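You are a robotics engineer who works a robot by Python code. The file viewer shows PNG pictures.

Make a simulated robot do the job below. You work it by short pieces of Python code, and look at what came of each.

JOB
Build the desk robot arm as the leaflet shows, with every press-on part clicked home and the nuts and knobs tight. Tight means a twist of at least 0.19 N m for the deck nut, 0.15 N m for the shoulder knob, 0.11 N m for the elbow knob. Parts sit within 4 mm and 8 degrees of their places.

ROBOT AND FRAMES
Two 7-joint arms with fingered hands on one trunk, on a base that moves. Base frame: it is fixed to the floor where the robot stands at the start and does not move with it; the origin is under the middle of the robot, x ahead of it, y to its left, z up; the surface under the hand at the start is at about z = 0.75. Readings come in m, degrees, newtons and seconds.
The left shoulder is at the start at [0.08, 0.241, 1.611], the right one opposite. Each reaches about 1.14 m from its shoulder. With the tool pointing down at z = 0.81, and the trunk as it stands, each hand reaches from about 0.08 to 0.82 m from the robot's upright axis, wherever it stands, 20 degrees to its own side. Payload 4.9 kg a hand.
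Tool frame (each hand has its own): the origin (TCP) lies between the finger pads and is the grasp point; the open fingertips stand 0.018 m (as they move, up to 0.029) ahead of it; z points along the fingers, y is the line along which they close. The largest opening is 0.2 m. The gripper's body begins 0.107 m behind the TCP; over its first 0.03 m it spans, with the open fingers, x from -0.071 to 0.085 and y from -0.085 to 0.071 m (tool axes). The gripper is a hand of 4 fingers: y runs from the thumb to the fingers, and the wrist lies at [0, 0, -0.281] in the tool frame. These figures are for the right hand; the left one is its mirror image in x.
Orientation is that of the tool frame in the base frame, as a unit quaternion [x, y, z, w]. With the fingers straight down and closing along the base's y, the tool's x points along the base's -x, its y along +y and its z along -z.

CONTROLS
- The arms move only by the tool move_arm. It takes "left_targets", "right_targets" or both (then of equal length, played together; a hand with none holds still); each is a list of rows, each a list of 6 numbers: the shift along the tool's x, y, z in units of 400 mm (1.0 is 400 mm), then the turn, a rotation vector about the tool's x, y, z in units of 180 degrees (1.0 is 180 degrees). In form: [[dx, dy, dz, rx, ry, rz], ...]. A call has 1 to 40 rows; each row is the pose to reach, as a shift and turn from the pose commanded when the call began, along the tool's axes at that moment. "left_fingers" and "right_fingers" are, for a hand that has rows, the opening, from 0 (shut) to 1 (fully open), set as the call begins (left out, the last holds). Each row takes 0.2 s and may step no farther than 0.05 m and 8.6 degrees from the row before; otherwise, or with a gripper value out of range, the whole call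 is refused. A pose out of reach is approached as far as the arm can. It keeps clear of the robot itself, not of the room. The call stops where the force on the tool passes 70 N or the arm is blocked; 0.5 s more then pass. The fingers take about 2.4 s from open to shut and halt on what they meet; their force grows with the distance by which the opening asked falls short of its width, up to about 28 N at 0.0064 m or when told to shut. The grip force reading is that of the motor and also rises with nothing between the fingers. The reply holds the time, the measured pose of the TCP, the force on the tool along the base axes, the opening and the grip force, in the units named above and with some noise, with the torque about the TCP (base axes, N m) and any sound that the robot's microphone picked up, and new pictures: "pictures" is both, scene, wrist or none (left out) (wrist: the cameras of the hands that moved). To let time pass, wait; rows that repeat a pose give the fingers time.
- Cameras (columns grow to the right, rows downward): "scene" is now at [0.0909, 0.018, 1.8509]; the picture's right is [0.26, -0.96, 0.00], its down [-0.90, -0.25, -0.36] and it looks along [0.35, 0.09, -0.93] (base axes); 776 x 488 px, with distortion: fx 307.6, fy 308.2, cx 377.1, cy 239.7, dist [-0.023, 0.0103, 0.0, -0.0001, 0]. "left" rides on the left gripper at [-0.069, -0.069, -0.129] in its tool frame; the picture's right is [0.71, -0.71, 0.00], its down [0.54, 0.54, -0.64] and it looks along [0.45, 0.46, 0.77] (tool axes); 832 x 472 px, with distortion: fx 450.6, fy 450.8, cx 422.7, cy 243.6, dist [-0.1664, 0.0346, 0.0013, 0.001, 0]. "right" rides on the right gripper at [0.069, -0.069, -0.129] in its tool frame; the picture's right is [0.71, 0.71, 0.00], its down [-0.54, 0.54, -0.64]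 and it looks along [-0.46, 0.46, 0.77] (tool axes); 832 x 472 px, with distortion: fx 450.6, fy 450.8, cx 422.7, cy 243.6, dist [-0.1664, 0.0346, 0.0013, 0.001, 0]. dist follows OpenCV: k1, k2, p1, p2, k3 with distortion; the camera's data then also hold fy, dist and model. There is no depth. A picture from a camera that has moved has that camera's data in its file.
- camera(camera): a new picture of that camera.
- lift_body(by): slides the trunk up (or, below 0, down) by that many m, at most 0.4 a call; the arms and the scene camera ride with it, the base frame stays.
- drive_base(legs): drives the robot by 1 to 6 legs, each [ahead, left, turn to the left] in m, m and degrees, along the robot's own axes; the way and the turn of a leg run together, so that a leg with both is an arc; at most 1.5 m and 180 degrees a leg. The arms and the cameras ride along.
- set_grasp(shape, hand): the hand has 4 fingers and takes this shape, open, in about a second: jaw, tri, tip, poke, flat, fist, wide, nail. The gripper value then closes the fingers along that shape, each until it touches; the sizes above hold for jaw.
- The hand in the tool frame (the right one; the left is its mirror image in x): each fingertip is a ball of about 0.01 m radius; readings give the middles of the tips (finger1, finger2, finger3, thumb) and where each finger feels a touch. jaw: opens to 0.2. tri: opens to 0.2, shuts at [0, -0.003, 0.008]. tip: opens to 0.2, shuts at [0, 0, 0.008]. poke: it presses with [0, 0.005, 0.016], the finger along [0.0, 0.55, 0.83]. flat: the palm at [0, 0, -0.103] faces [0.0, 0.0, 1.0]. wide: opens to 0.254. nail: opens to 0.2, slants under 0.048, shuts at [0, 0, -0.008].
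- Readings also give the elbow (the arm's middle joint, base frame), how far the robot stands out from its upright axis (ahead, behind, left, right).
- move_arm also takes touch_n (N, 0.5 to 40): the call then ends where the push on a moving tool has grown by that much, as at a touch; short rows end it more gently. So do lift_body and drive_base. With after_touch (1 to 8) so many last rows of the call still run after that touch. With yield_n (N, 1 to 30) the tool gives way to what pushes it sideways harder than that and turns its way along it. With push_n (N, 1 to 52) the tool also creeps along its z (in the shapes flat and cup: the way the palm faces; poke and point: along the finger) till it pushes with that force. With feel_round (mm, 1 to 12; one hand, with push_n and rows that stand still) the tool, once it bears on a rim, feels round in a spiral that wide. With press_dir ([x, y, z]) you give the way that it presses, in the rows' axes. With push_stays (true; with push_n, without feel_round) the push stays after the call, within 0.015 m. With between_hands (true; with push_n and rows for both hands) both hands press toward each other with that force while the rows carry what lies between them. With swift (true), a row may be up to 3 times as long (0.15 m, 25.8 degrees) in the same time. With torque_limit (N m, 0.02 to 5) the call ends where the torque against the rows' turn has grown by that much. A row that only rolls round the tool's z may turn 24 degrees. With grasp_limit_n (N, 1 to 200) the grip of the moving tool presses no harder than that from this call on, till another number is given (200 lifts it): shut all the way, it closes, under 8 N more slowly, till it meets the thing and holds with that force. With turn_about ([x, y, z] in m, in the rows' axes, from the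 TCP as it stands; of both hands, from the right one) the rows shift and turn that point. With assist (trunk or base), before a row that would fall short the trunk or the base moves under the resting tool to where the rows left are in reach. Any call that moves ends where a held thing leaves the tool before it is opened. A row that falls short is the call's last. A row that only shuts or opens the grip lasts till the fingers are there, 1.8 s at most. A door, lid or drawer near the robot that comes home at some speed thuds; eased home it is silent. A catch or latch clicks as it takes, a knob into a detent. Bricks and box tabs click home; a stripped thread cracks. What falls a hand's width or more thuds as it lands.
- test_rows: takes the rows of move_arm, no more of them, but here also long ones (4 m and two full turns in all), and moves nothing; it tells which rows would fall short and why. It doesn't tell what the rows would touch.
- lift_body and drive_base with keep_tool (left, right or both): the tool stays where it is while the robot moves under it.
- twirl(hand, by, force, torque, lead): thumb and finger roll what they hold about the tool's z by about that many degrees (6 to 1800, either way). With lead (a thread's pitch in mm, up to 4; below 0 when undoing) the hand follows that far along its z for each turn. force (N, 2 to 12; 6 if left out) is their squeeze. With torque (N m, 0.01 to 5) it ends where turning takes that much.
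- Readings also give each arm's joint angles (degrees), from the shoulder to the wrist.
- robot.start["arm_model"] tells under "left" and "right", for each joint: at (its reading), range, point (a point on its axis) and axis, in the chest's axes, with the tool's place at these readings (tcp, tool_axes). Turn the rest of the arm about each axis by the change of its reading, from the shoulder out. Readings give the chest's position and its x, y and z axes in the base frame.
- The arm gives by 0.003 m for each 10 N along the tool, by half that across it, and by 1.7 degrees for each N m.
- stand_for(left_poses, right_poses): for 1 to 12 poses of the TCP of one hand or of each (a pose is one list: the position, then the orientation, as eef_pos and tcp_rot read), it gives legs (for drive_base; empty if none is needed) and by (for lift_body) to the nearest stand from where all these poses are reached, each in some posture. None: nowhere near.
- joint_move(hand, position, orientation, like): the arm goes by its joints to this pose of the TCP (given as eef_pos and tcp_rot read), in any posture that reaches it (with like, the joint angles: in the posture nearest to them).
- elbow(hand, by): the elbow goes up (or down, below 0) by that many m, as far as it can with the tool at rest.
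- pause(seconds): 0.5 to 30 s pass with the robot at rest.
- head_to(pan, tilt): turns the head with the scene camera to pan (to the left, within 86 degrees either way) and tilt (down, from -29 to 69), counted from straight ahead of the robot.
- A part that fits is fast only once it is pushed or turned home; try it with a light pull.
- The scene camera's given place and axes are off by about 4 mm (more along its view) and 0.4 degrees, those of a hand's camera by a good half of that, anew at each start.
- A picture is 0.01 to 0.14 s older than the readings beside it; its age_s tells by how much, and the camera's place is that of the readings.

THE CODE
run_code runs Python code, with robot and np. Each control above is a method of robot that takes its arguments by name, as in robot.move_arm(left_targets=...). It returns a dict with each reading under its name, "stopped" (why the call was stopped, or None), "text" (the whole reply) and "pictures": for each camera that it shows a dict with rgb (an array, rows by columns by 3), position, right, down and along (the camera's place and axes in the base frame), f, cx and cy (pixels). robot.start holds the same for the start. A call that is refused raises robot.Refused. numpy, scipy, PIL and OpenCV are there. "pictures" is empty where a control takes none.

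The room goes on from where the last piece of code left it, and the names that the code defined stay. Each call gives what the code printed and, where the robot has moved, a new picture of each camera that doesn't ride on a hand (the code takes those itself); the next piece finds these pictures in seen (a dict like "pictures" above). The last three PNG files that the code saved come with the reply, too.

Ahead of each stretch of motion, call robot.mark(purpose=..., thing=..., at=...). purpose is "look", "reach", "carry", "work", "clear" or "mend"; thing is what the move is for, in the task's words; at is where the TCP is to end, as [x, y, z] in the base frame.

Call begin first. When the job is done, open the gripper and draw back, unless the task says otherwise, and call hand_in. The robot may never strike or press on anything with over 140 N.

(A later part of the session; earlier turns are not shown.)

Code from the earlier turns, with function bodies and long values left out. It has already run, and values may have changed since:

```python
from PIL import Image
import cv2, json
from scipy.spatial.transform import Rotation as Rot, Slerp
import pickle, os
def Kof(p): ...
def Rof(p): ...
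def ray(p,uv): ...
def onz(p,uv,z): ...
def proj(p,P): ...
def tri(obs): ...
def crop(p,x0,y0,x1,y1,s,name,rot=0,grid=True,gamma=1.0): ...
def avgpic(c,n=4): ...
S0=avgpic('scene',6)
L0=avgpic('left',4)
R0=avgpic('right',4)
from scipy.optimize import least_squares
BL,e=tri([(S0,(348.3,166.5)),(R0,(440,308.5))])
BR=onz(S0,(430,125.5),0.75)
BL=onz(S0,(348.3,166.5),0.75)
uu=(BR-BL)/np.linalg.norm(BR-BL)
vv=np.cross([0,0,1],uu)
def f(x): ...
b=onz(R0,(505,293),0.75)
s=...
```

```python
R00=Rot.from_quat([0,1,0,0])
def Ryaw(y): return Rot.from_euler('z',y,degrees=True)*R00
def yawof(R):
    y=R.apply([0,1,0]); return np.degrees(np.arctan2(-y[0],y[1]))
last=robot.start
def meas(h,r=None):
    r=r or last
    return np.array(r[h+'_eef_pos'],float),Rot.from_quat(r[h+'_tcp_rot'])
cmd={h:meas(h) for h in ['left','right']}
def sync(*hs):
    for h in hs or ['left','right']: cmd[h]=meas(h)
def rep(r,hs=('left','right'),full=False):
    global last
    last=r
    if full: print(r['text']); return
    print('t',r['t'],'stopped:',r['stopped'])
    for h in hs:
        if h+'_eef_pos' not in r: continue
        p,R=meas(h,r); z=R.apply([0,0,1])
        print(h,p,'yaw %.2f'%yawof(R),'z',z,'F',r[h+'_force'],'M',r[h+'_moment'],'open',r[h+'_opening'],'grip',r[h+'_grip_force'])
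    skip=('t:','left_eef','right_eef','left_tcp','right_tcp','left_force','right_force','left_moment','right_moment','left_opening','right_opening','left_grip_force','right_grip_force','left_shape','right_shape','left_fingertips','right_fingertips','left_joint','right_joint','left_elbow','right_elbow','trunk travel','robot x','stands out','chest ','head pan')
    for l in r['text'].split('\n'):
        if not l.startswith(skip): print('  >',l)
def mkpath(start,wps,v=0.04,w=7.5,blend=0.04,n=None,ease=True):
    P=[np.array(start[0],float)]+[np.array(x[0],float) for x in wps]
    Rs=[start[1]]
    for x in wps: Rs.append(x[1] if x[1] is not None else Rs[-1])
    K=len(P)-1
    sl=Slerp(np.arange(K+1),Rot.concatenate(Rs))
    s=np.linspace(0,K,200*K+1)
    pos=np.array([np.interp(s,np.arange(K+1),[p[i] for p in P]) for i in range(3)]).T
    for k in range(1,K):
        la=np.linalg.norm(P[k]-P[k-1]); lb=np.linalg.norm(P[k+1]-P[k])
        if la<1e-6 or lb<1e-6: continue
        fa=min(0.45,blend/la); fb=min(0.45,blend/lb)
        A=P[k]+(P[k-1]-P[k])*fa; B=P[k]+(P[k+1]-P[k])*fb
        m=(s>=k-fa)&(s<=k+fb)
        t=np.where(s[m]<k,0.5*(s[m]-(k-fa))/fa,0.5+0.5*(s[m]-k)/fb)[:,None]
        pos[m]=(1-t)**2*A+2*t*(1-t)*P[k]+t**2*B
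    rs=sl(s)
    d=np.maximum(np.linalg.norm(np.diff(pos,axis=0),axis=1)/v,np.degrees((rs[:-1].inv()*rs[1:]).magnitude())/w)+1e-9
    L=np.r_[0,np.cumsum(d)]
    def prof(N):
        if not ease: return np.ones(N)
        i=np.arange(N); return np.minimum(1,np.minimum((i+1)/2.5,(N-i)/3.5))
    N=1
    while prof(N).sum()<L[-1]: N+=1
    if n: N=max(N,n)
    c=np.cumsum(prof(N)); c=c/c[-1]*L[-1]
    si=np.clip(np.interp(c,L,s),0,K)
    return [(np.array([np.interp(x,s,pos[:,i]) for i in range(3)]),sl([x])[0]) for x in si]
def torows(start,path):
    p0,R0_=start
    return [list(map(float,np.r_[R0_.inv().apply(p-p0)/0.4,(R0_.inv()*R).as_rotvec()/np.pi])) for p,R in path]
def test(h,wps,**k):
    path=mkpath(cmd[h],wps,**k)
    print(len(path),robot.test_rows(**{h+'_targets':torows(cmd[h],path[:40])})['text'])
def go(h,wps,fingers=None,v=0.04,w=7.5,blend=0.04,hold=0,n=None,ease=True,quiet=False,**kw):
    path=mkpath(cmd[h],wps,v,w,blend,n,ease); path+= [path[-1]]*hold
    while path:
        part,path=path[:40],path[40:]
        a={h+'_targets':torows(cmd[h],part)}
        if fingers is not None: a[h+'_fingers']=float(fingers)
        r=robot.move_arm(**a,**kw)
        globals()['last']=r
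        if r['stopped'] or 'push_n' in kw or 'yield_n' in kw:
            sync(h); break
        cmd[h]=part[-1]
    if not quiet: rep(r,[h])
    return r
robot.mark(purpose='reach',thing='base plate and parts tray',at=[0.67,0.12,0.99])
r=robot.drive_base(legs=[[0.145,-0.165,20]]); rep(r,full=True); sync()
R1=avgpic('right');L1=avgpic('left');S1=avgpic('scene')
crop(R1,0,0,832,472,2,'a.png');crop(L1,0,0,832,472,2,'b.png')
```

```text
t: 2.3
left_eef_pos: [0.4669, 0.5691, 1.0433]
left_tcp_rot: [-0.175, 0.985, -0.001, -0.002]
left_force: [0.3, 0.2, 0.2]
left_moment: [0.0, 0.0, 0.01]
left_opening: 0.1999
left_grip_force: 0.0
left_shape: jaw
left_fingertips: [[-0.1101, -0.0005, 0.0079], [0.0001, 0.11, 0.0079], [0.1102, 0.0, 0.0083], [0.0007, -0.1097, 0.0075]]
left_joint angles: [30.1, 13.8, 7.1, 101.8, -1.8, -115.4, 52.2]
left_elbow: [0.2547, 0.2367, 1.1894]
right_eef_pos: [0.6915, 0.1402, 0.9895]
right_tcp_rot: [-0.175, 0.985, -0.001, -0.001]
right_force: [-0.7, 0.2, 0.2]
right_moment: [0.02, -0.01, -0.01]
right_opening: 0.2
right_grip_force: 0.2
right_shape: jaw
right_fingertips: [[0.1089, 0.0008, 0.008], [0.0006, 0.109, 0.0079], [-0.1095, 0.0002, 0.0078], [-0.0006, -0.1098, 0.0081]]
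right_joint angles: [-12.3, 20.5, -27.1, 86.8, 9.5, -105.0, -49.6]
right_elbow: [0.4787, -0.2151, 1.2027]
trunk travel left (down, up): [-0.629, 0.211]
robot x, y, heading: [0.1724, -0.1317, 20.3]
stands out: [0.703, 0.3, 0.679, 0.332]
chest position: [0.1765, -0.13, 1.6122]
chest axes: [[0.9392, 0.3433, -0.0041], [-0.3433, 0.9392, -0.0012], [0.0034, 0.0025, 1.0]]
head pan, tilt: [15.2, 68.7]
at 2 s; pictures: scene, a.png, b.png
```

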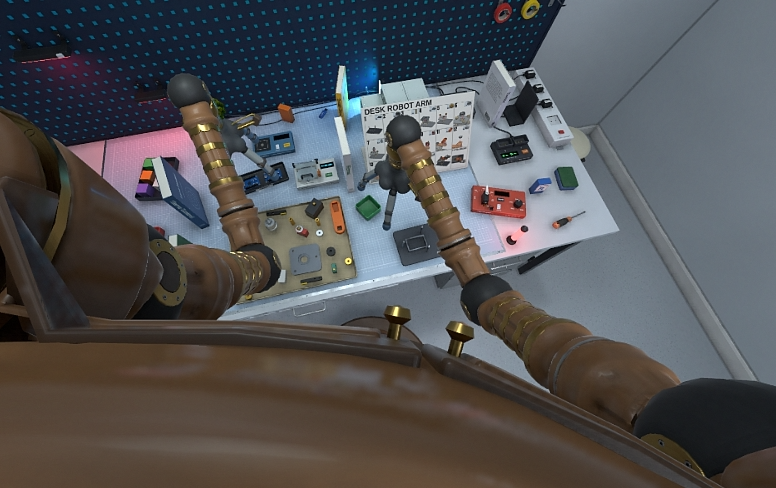

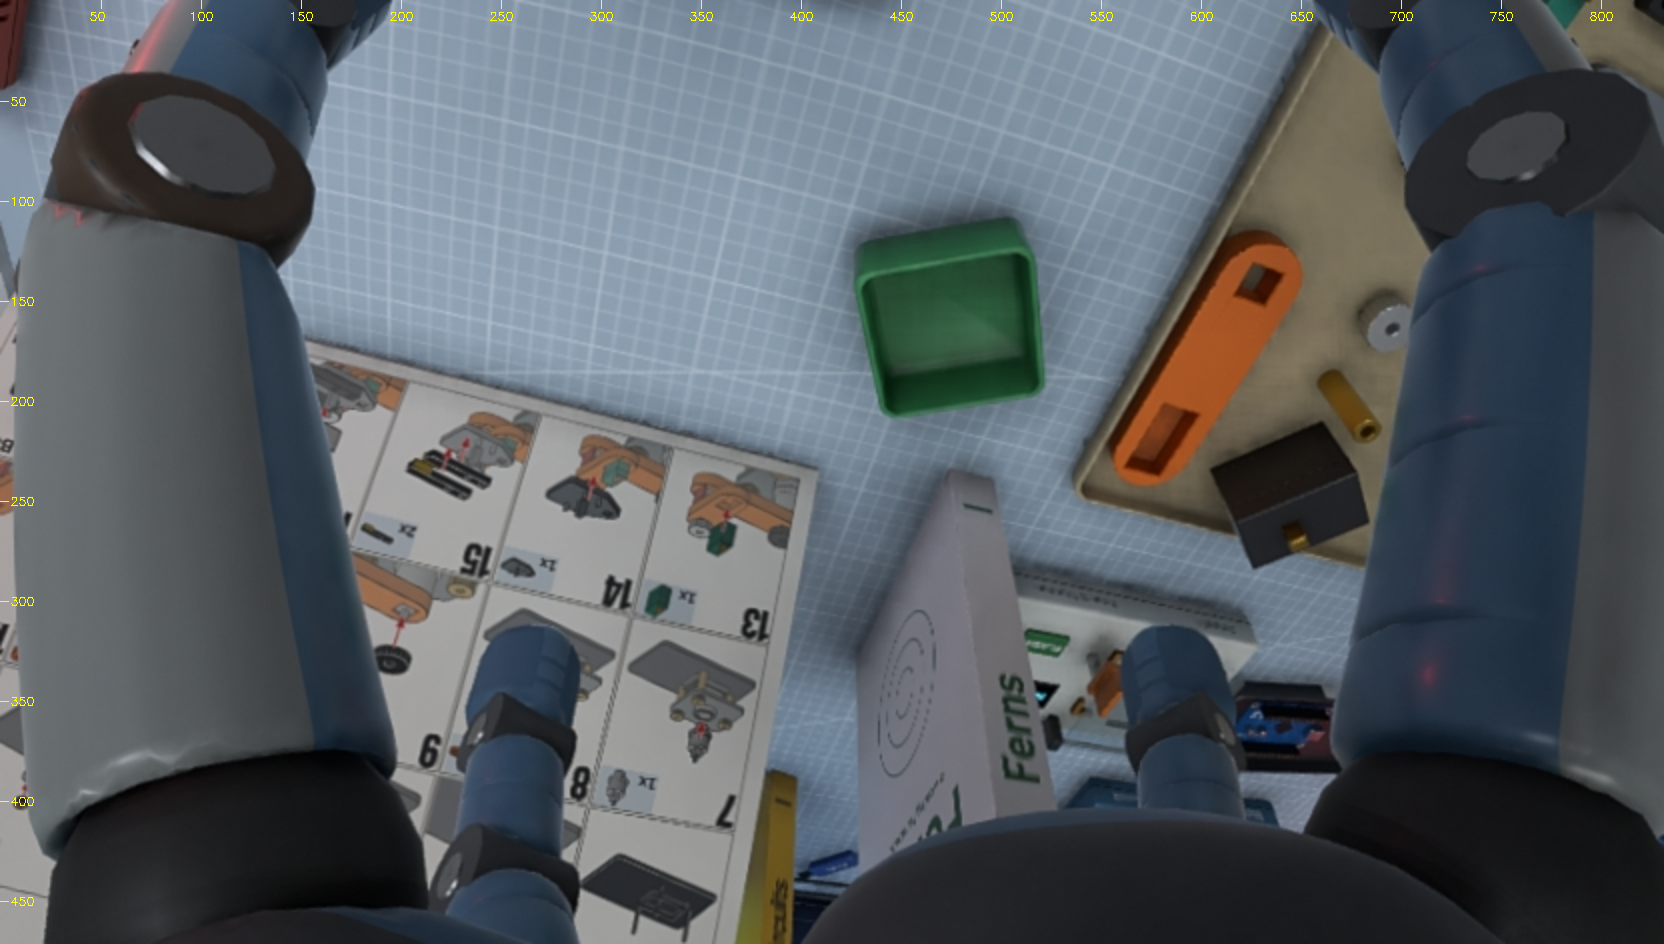

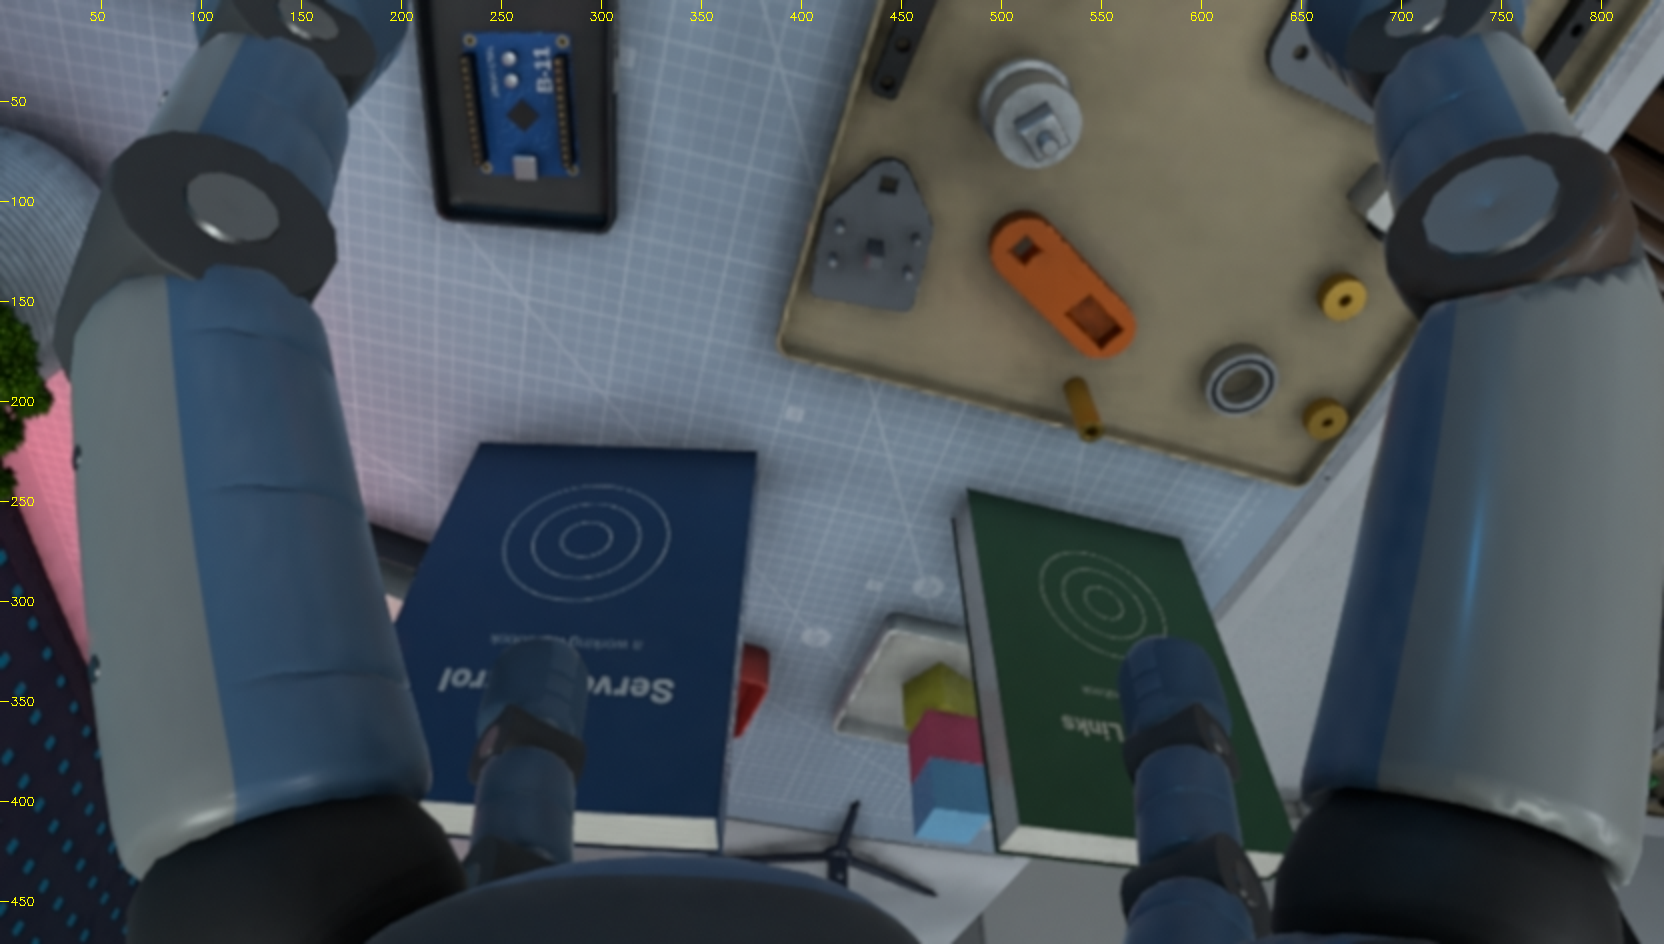

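```python
print(tri([(R0,(440,308.5)),(R1,(409,233.5))]))
print('knob',tri([(R0,(672.5,186.8)),(R1,(695.5,163.5))]))
print('spacer',tri([(R0,(672,239.5)),(R1,(683,215))]))
print('servo shaft',tri([(R0,(656,292)),(R1,(649,272))]))
print('L mark',tri([(L0,(481,234.5)),(L1,(396.5,206))]))
print('L spacer',tri([(L0,(623.5,207.5)),(L1,(545,215.5))]))
print('blue top',tri([(L0,(494,437)),(L1,(358,409))]))
print('leaf 13 corner',tri([(R0,(432.5,390.5)),(R1,(383,321.5))]))
def campose(h,C,head,pitch,roll=0):
    # tool pose that puts the hand camera at C, looking along heading with pitch down
    base=Ryaw(head-(45 if h=='right' else 135))
    ax=np.array([np.sin(np.radians(head)),-np.cos(np.radians(head)),0])
    R=Rot.from_rotvec(ax*np.radians(50-pitch))*base
    off=np.array([0.069 if h=='right' else -0.069,-0.069,-0.129])
    return np.array(C)-R.apply(off),R
LC=np.array([0.994,0.241,0.875])
def leafview(du,d=0.33,pitch=27):
    C=LC+uu*du-vv*d*np.cos(np.radians(pitch))+np.array([0,0,d*np.sin(np.radians(pitch))])
    return campose('right',C,46.5,pitch)
A=leafview(-0.08);B=leafview(0.1)
print(A[0],B[0])
test('right',[A,B])
```

```text
(array([0.7813, 0.3061, 0.7619]), [array([-0.7642, -0.6216]), array([0.6732, 0.9202])])
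knob (array([0.5008, 0.3332, 0.7731]), [array([-0.5109, -0.4503]), array([0.3869, 0.5737])])
spacer (array([0.529 , 0.3615, 0.8032]), [array([-0.6156, -0.59  ]), array([0.478 , 0.7335])])
servo shaft (array([0.5716, 0.4077, 0.8134]), [array([0.579 , 0.6417]), array([-0.4492, -0.7785])])
L mark (array([0.3054, 0.6755, 0.7633]), [array([-0.014, -0.003]), array([0.0133, 0.007 ])])
L spacer (array([0.2586, 0.5275, 0.8078]), [array([-0.1177, -0.0461]), array([0.1001, 0.0752])])
blue top (array([0.2874, 0.7066, 0.9948]), [array([-1.4662, -0.5122]), array([1.439 , 0.8719])])
leaf 13 corner (array([0.8181, 0.3297, 0.846 ]), [array([-0.4943, -0.5122]), array([0.4415, 0.719 ])])
[0.83   0.1847 0.9442] [0.9605 0.0607 0.9442]
11 every row is in reach
right fingertips at the last pose, as now bent (base frame): [[0.856, 0.064, 0.908], [0.954, 0.167, 0.968], [1.066, 0.061, 0.968], [0.968, -0.043, 0.907]]
at 2 s; pictures: scene
```

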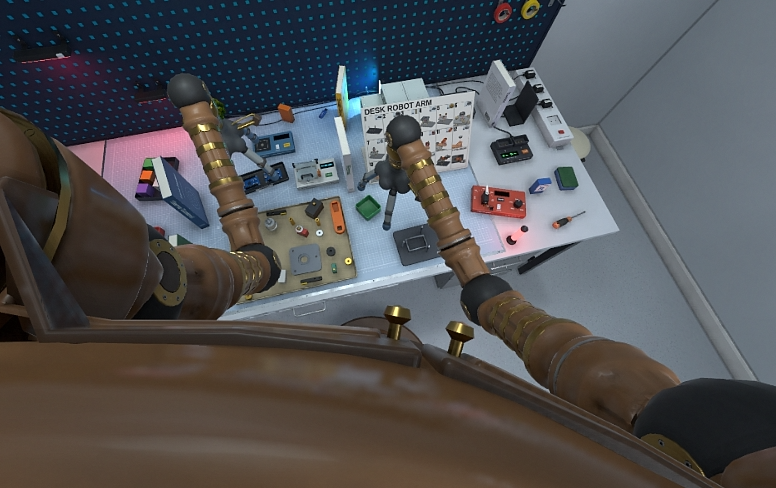

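```python
robot.mark(purpose='look',thing='leaflet',at=list(map(float,A[0])))
go('right',[A])
RA=avgpic('right',8)
crop(RA,140,0,700,472,3,'a.png',rot=180,gamma=0.8)
```

```text
t 4.1 stopped: None
right [0.8286 0.1853 0.9447] yaw 3.72 z [ 0.2672  0.2798 -0.9221] F [-0.6, -0.1, -0.8] M [0.02, -0.02, 0.0] open 0.2 grip 0.2
  > right joints allow a turn about the tool's z of: [220.0, -210.0]
at 4 s; pictures: scene, a.png
```

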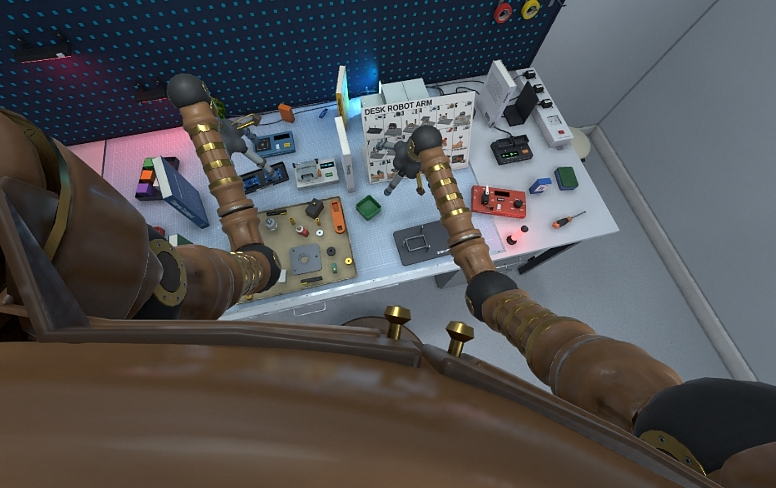

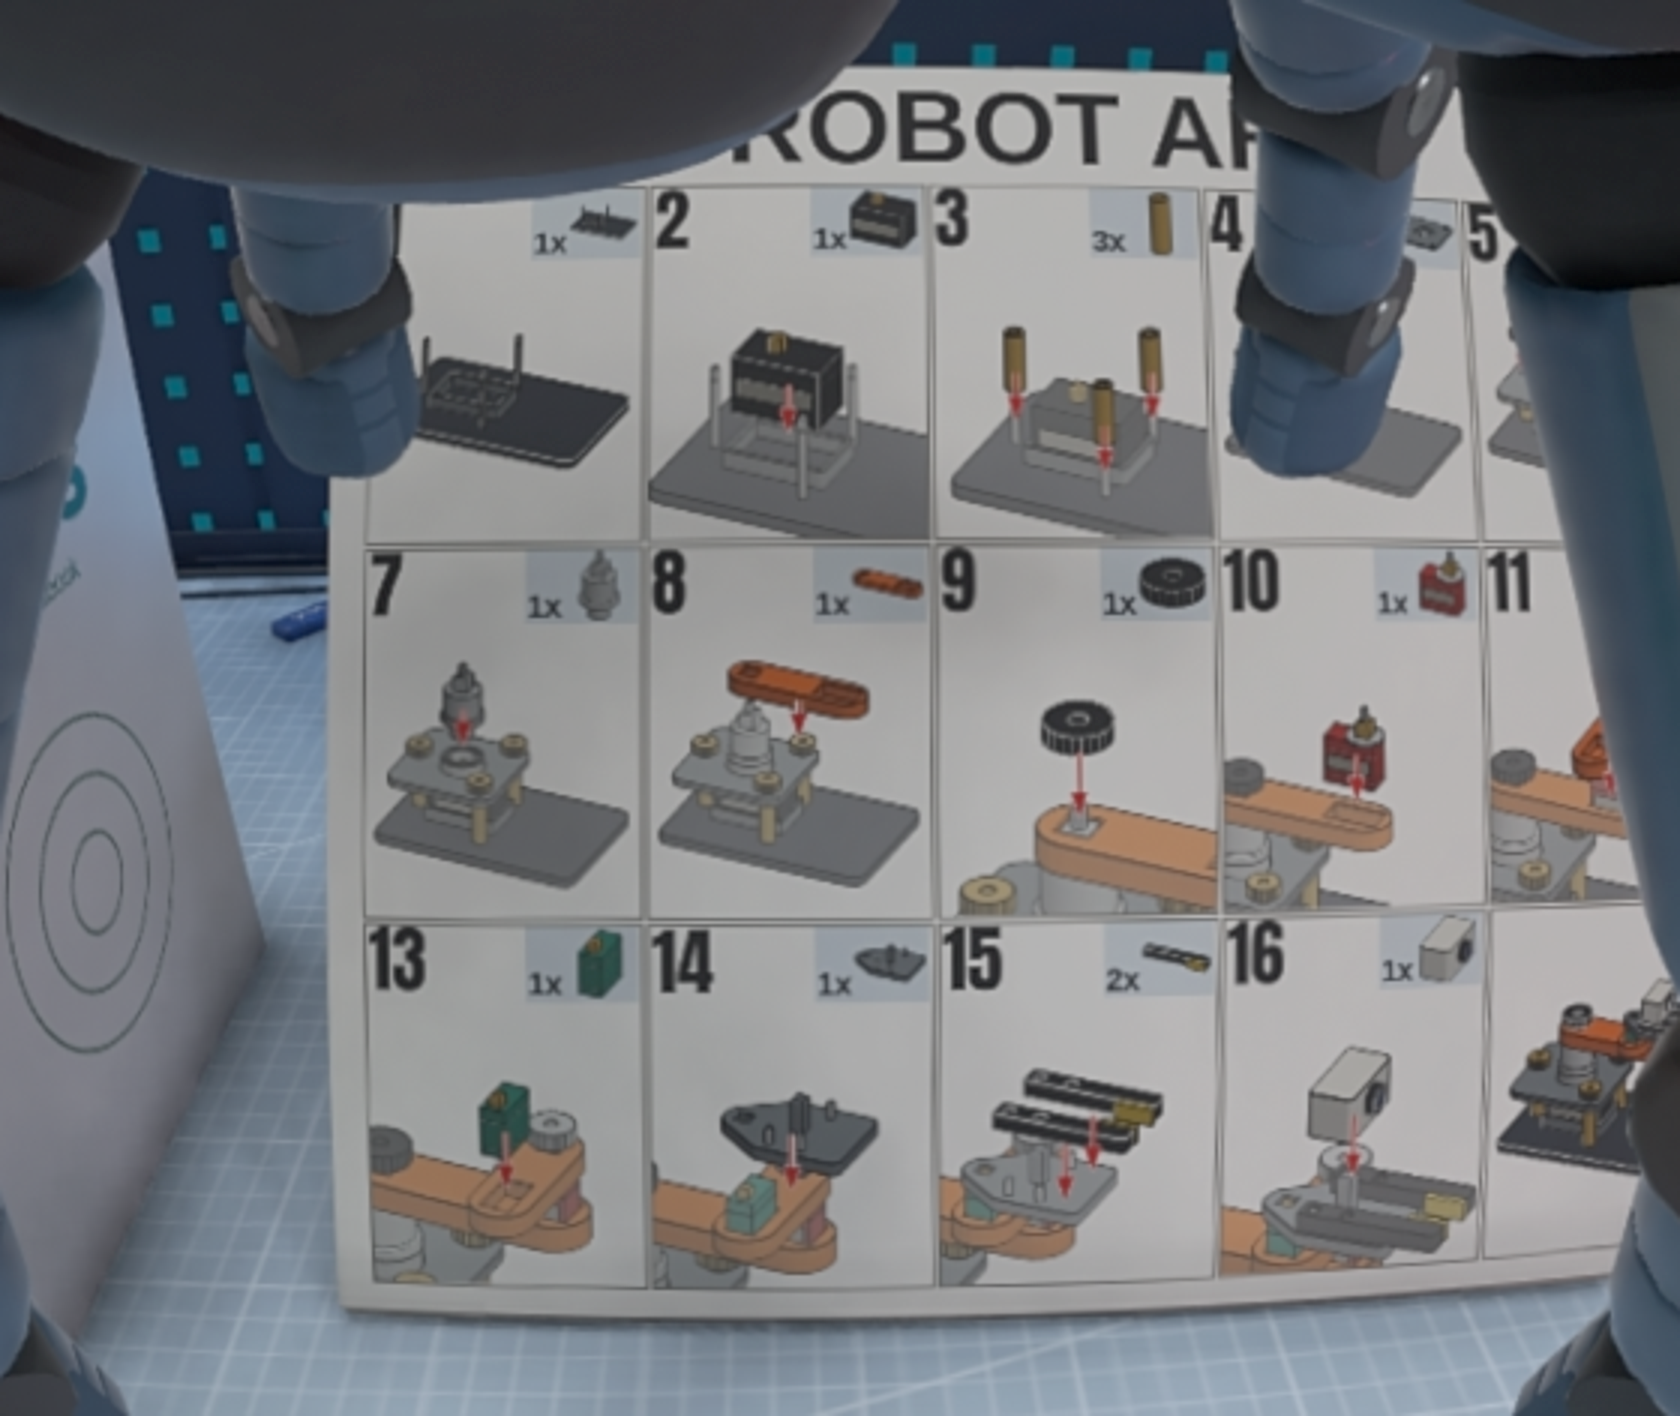

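```python
robot.mark(purpose='look',thing='leaflet',at=list(map(float,B[0])))
go('right',[B])
RB=avgpic('right',8)
crop(RB,250,20,620,420,4,'a.png',rot=180,gamma=0.8)
```

```text
t 6.7 stopped: None
right [0.9583 0.0611 0.9454] yaw 3.76 z [ 0.269   0.2816 -0.921 ] F [0.2, 0.1, 0.3] M [-0.01, 0.0, 0.01] open 0.2 grip 0.0
  > right joints allow a turn about the tool's z of: [310.0, -180.0]
at 7 s; pictures: scene, a.png
```

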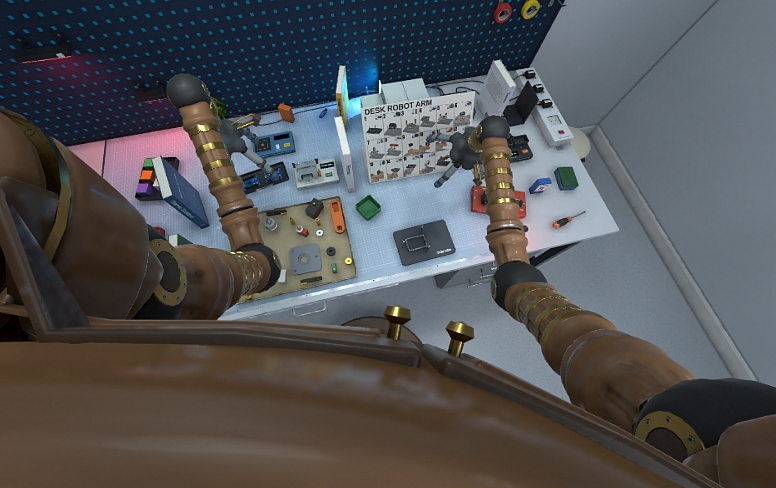

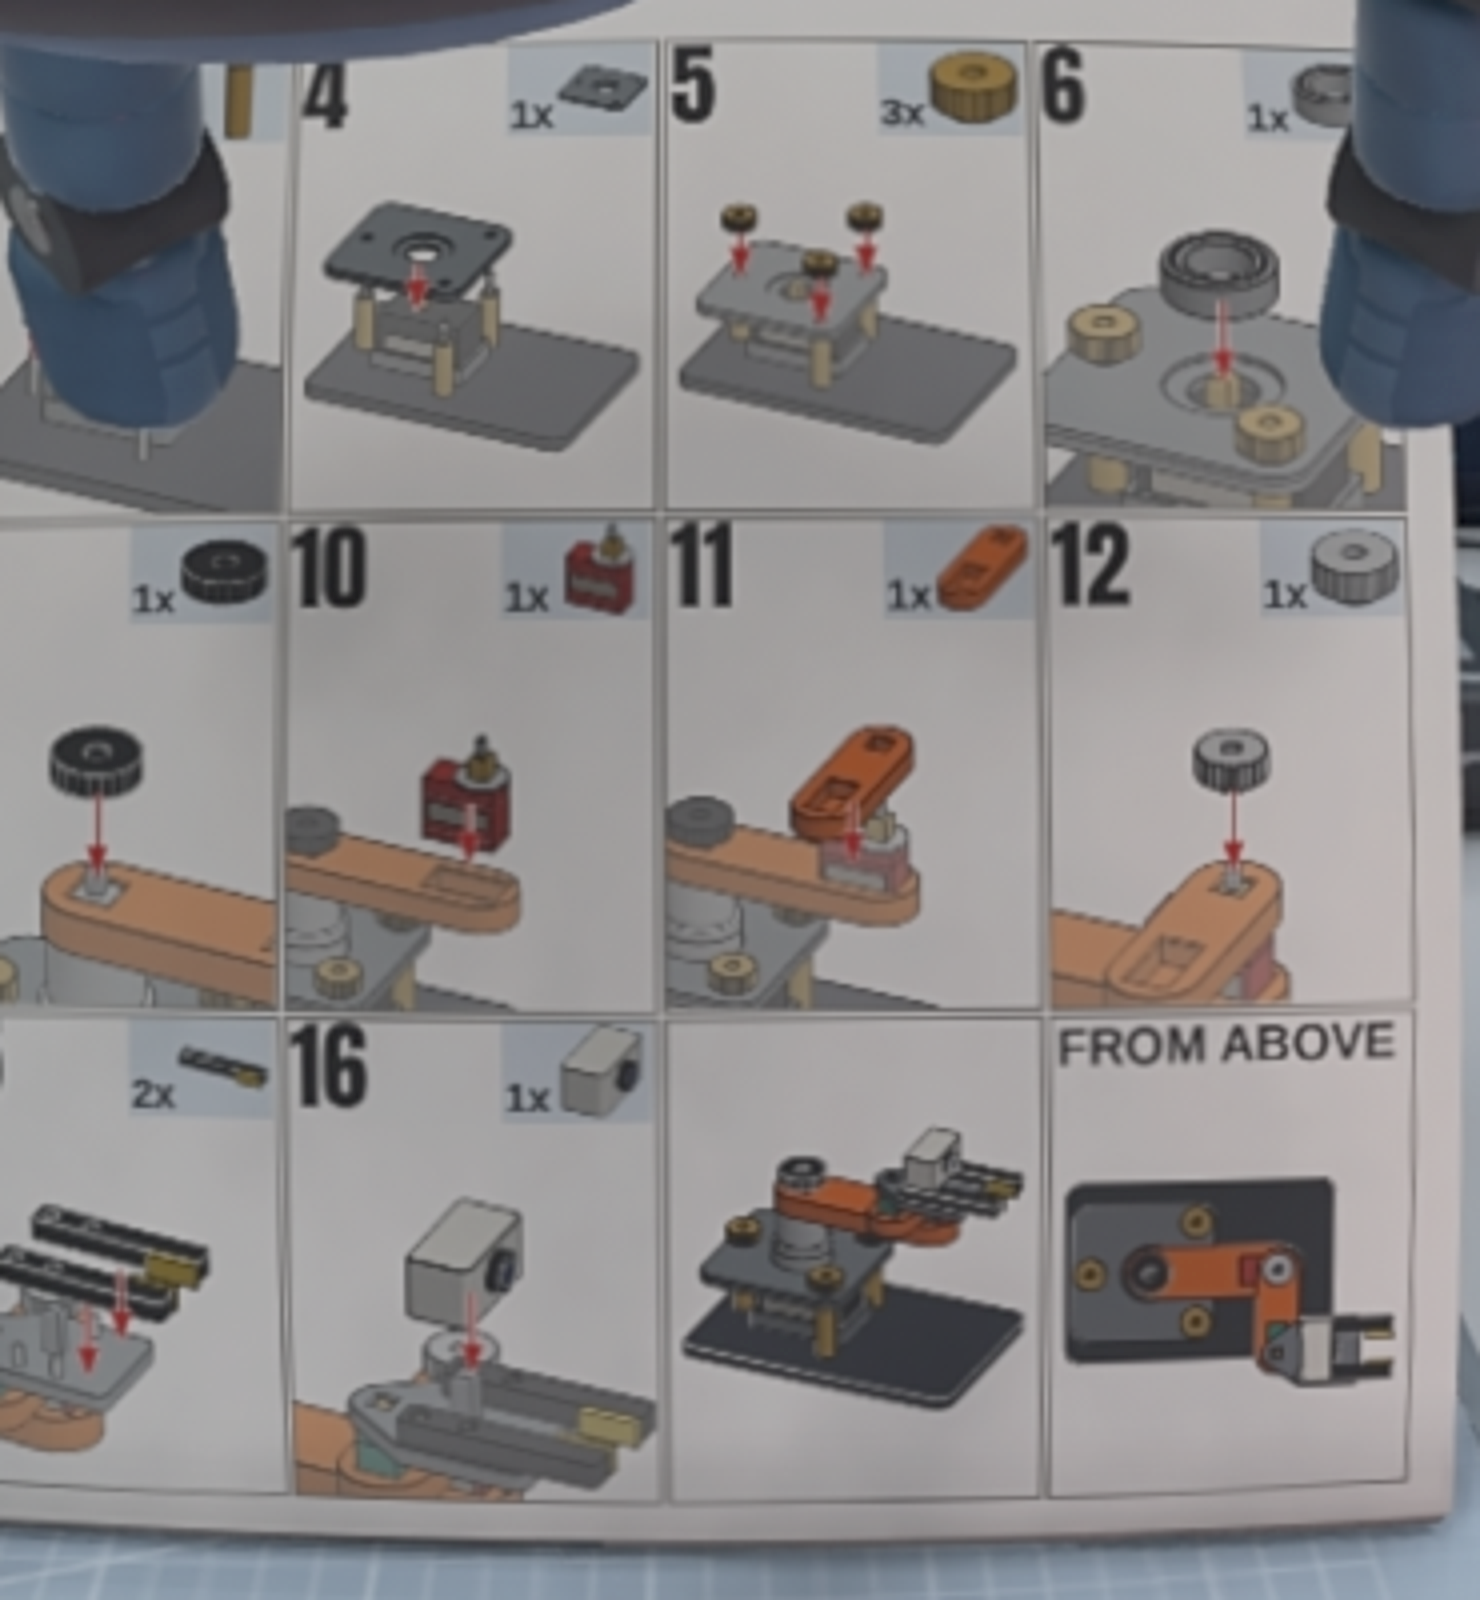

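```python
def tile(ims,cols,name):
    w=max(i.width for i in ims);h=max(i.height for i in ims)
    rows=(len(ims)+cols-1)//cols
    T=Image.new('RGB',(w*cols,h*rows))
    for k,i in enumerate(ims): T.paste(i,((k%cols)*w,(k//cols)*h))
    T.save(name)
def pa(x0,y0,x1,y1,s=8): # coordinates in the 3x rotated picture of RA
    return crop(RA,int(700-x1/3),int(472-y1/3),int(700-x0/3),int(472-y0/3),s,None,rot=180,gamma=0.75)
def pb(x0,y0,x1,y1,s=8):
    return crop(RB,int(620-x1/4),int(420-y1/4),int(620-x0/4),int(420-y0/4),s,None,rot=180,gamma=0.75)
tile([pa(650,300,930,540),pa(365,640,645,900),pa(365,1050,645,1290),pa(650,1050,930,1290)],2,'a.png')
tile([pb(1050,1120,1410,1420,9),pb(670,1110,1030,1420,9),pb(290,710,660,1000,9),pb(290,1180,660,1500,9)],2,'b.png')
pickle.dump(dict(RA=RA,RB=RB,R0=R0,R1=R1,L0=L0,L1=L1,S0=S0,S1=S1),open('first.pkl','wb'))
```

```text
at 7 s; pictures: a.png, b.png
```

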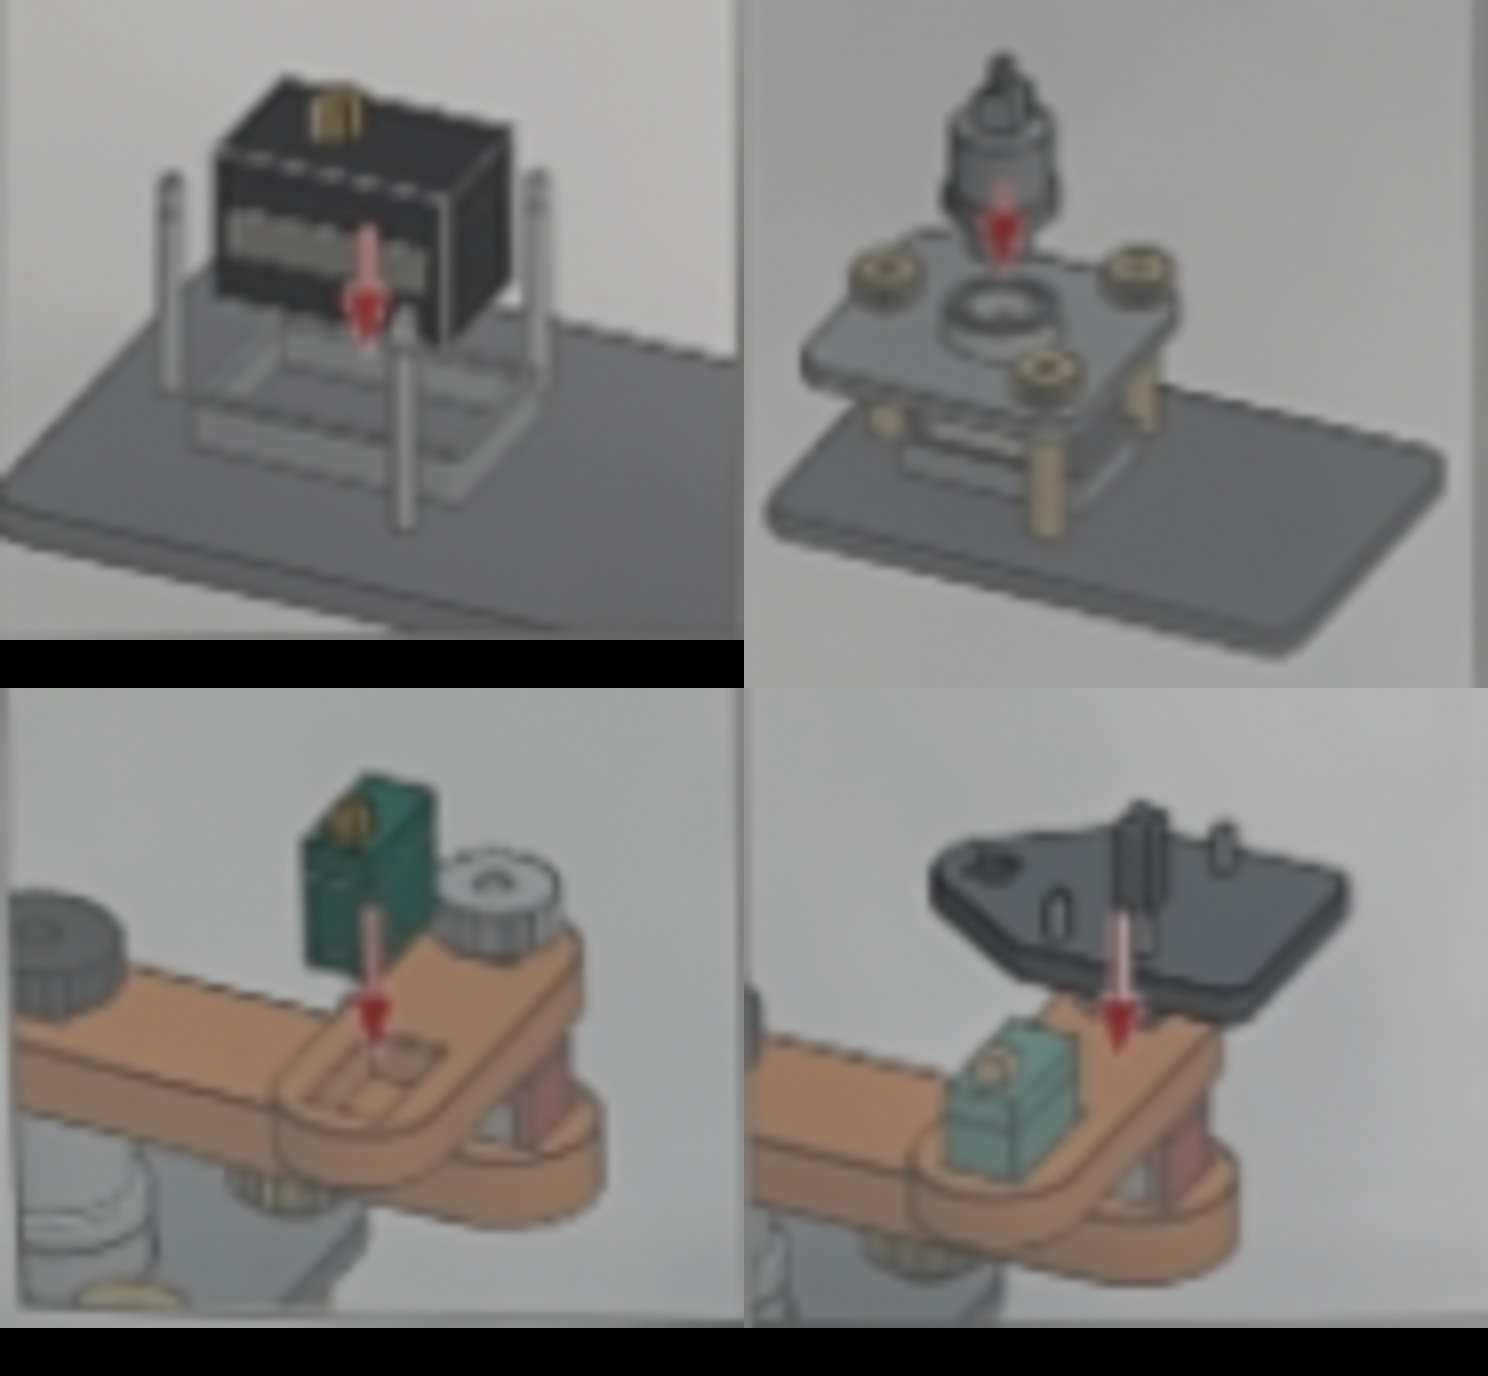

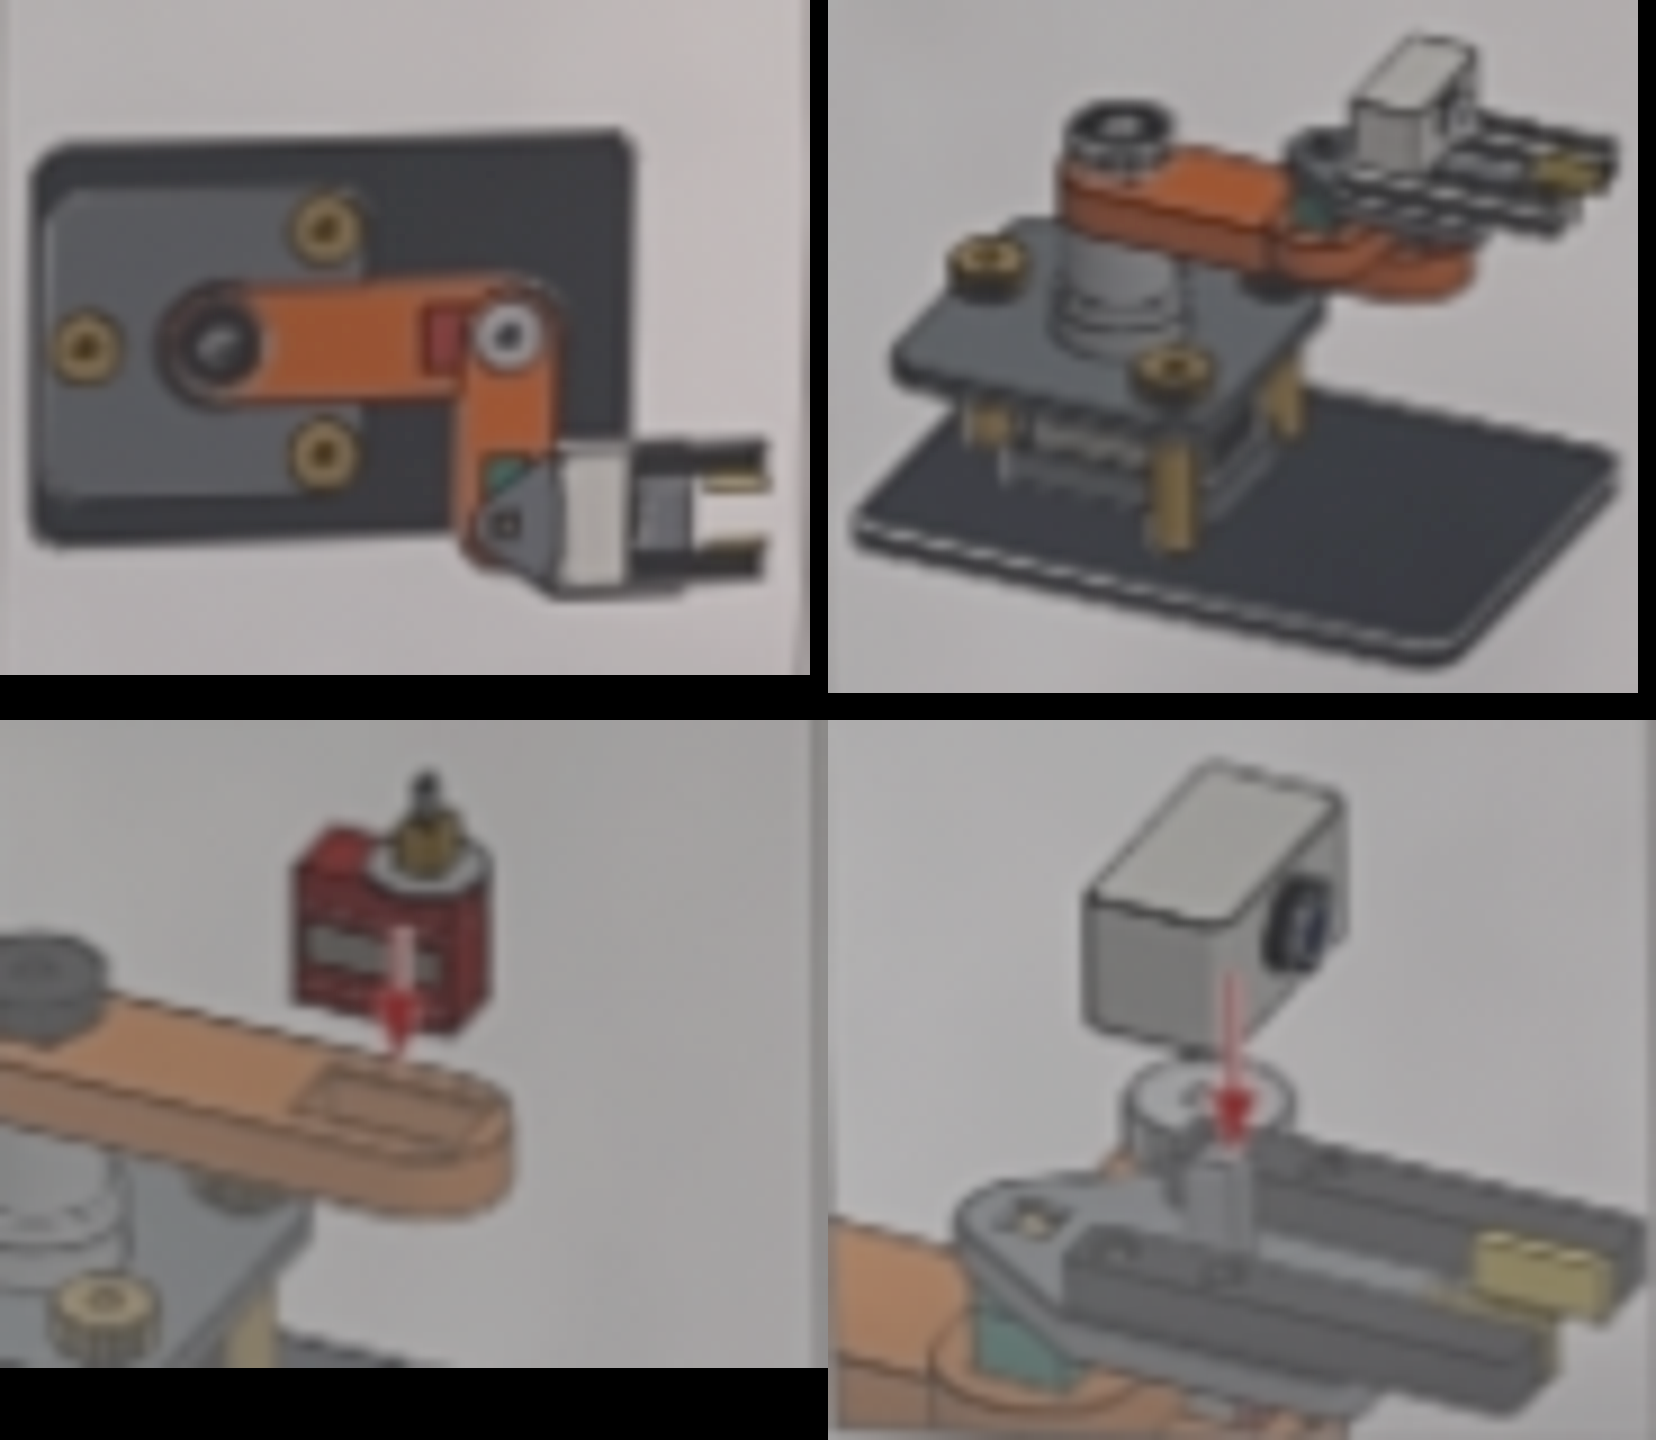

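```python
tile([crop(R0,590,150,710,320,6,None,gamma=0.7),crop(R1,590,130,710,300,6,None,gamma=0.7)],2,'a.png')
def ortho(p,c,half,z,res=0.0005,ang=0,gamma=1.0,grid=0.01,name=None):
    # top view: picture right = direction ang, picture up = ang+90
    if np.isscalar(half): half=(half,half)
    nx=int(round(2*half[0]/res)); ny=int(round(2*half[1]/res))
    a=np.radians(ang); ex=np.array([np.cos(a),np.sin(a),0]); ey=np.array([-np.sin(a),np.cos(a),0])
    X,Y=np.meshgrid((np.arange(nx)+.5)*res-half[0],half[1]-(np.arange(ny)+.5)*res)
    P=np.array([c[0],c[1],z])+X[...,None]*ex+Y[...,None]*ey
    uv=fproj(p,P.reshape(-1,3)).reshape(ny,nx,2).astype(np.float32)
    im=cv2.remap(p['rgb'],uv[...,0],uv[...,1],cv2.INTER_CUBIC)
    if gamma!=1: im=(255*(im/255.)**gamma).astype(np.uint8)
    if grid:
        for k in range(-int(half[0]/grid),int(half[0]/grid)+1):
            x=int((k*grid+half[0])/res); cv2.line(im,(x,0),(x,8),(255,255,0),1); cv2.putText(im,str(int(round(k*grid*1000))),(x-10,20),0,0.4,(255,255,0),1)
        for k in range(-int(half[1]/grid),int(half[1]/grid)+1):
            y=int((half[1]-k*grid)/res); cv2.line(im,(0,y),(8,y),(255,255,0),1); cv2.putText(im,str(int(round(k*grid*1000))),(10,y+4),0,0.4,(255,255,0),1)
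    I=Image.fromarray(im)
    if name: I.save(name)
    return I
def fproj(p,P):
    c=(np.asarray(P,float).reshape(-1,3)-p['position'])@Rof(p)
    z=np.maximum(c[:,2],1e-3); x=c[:,0]/z;y=c[:,1]/z
    k1,k2,p1,p2,k3=p['dist']; r2=x*x+y*y; f=1+k1*r2+k2*r2*r2
    xd=x*f+2*p1*x*y+p2*(r2+2*x*x); yd=y*f+p1*(r2+2*y*y)+2*p2*x*y
    return np.c_[p['f']*xd+p['cx'],p['fy']*yd+p['cy']]
S2=avgpic('scene',8)
TA=-43.5
def uv2(u,v): return (uu*u+vv*v)[:2]
ortho(S2,uv2(0.2,0.57),(0.5,0.25),0.765,res=0.0006,ang=TA,grid=0.05,name='b.png')
```

```text
at 7 s; pictures: a.png, b.png
```

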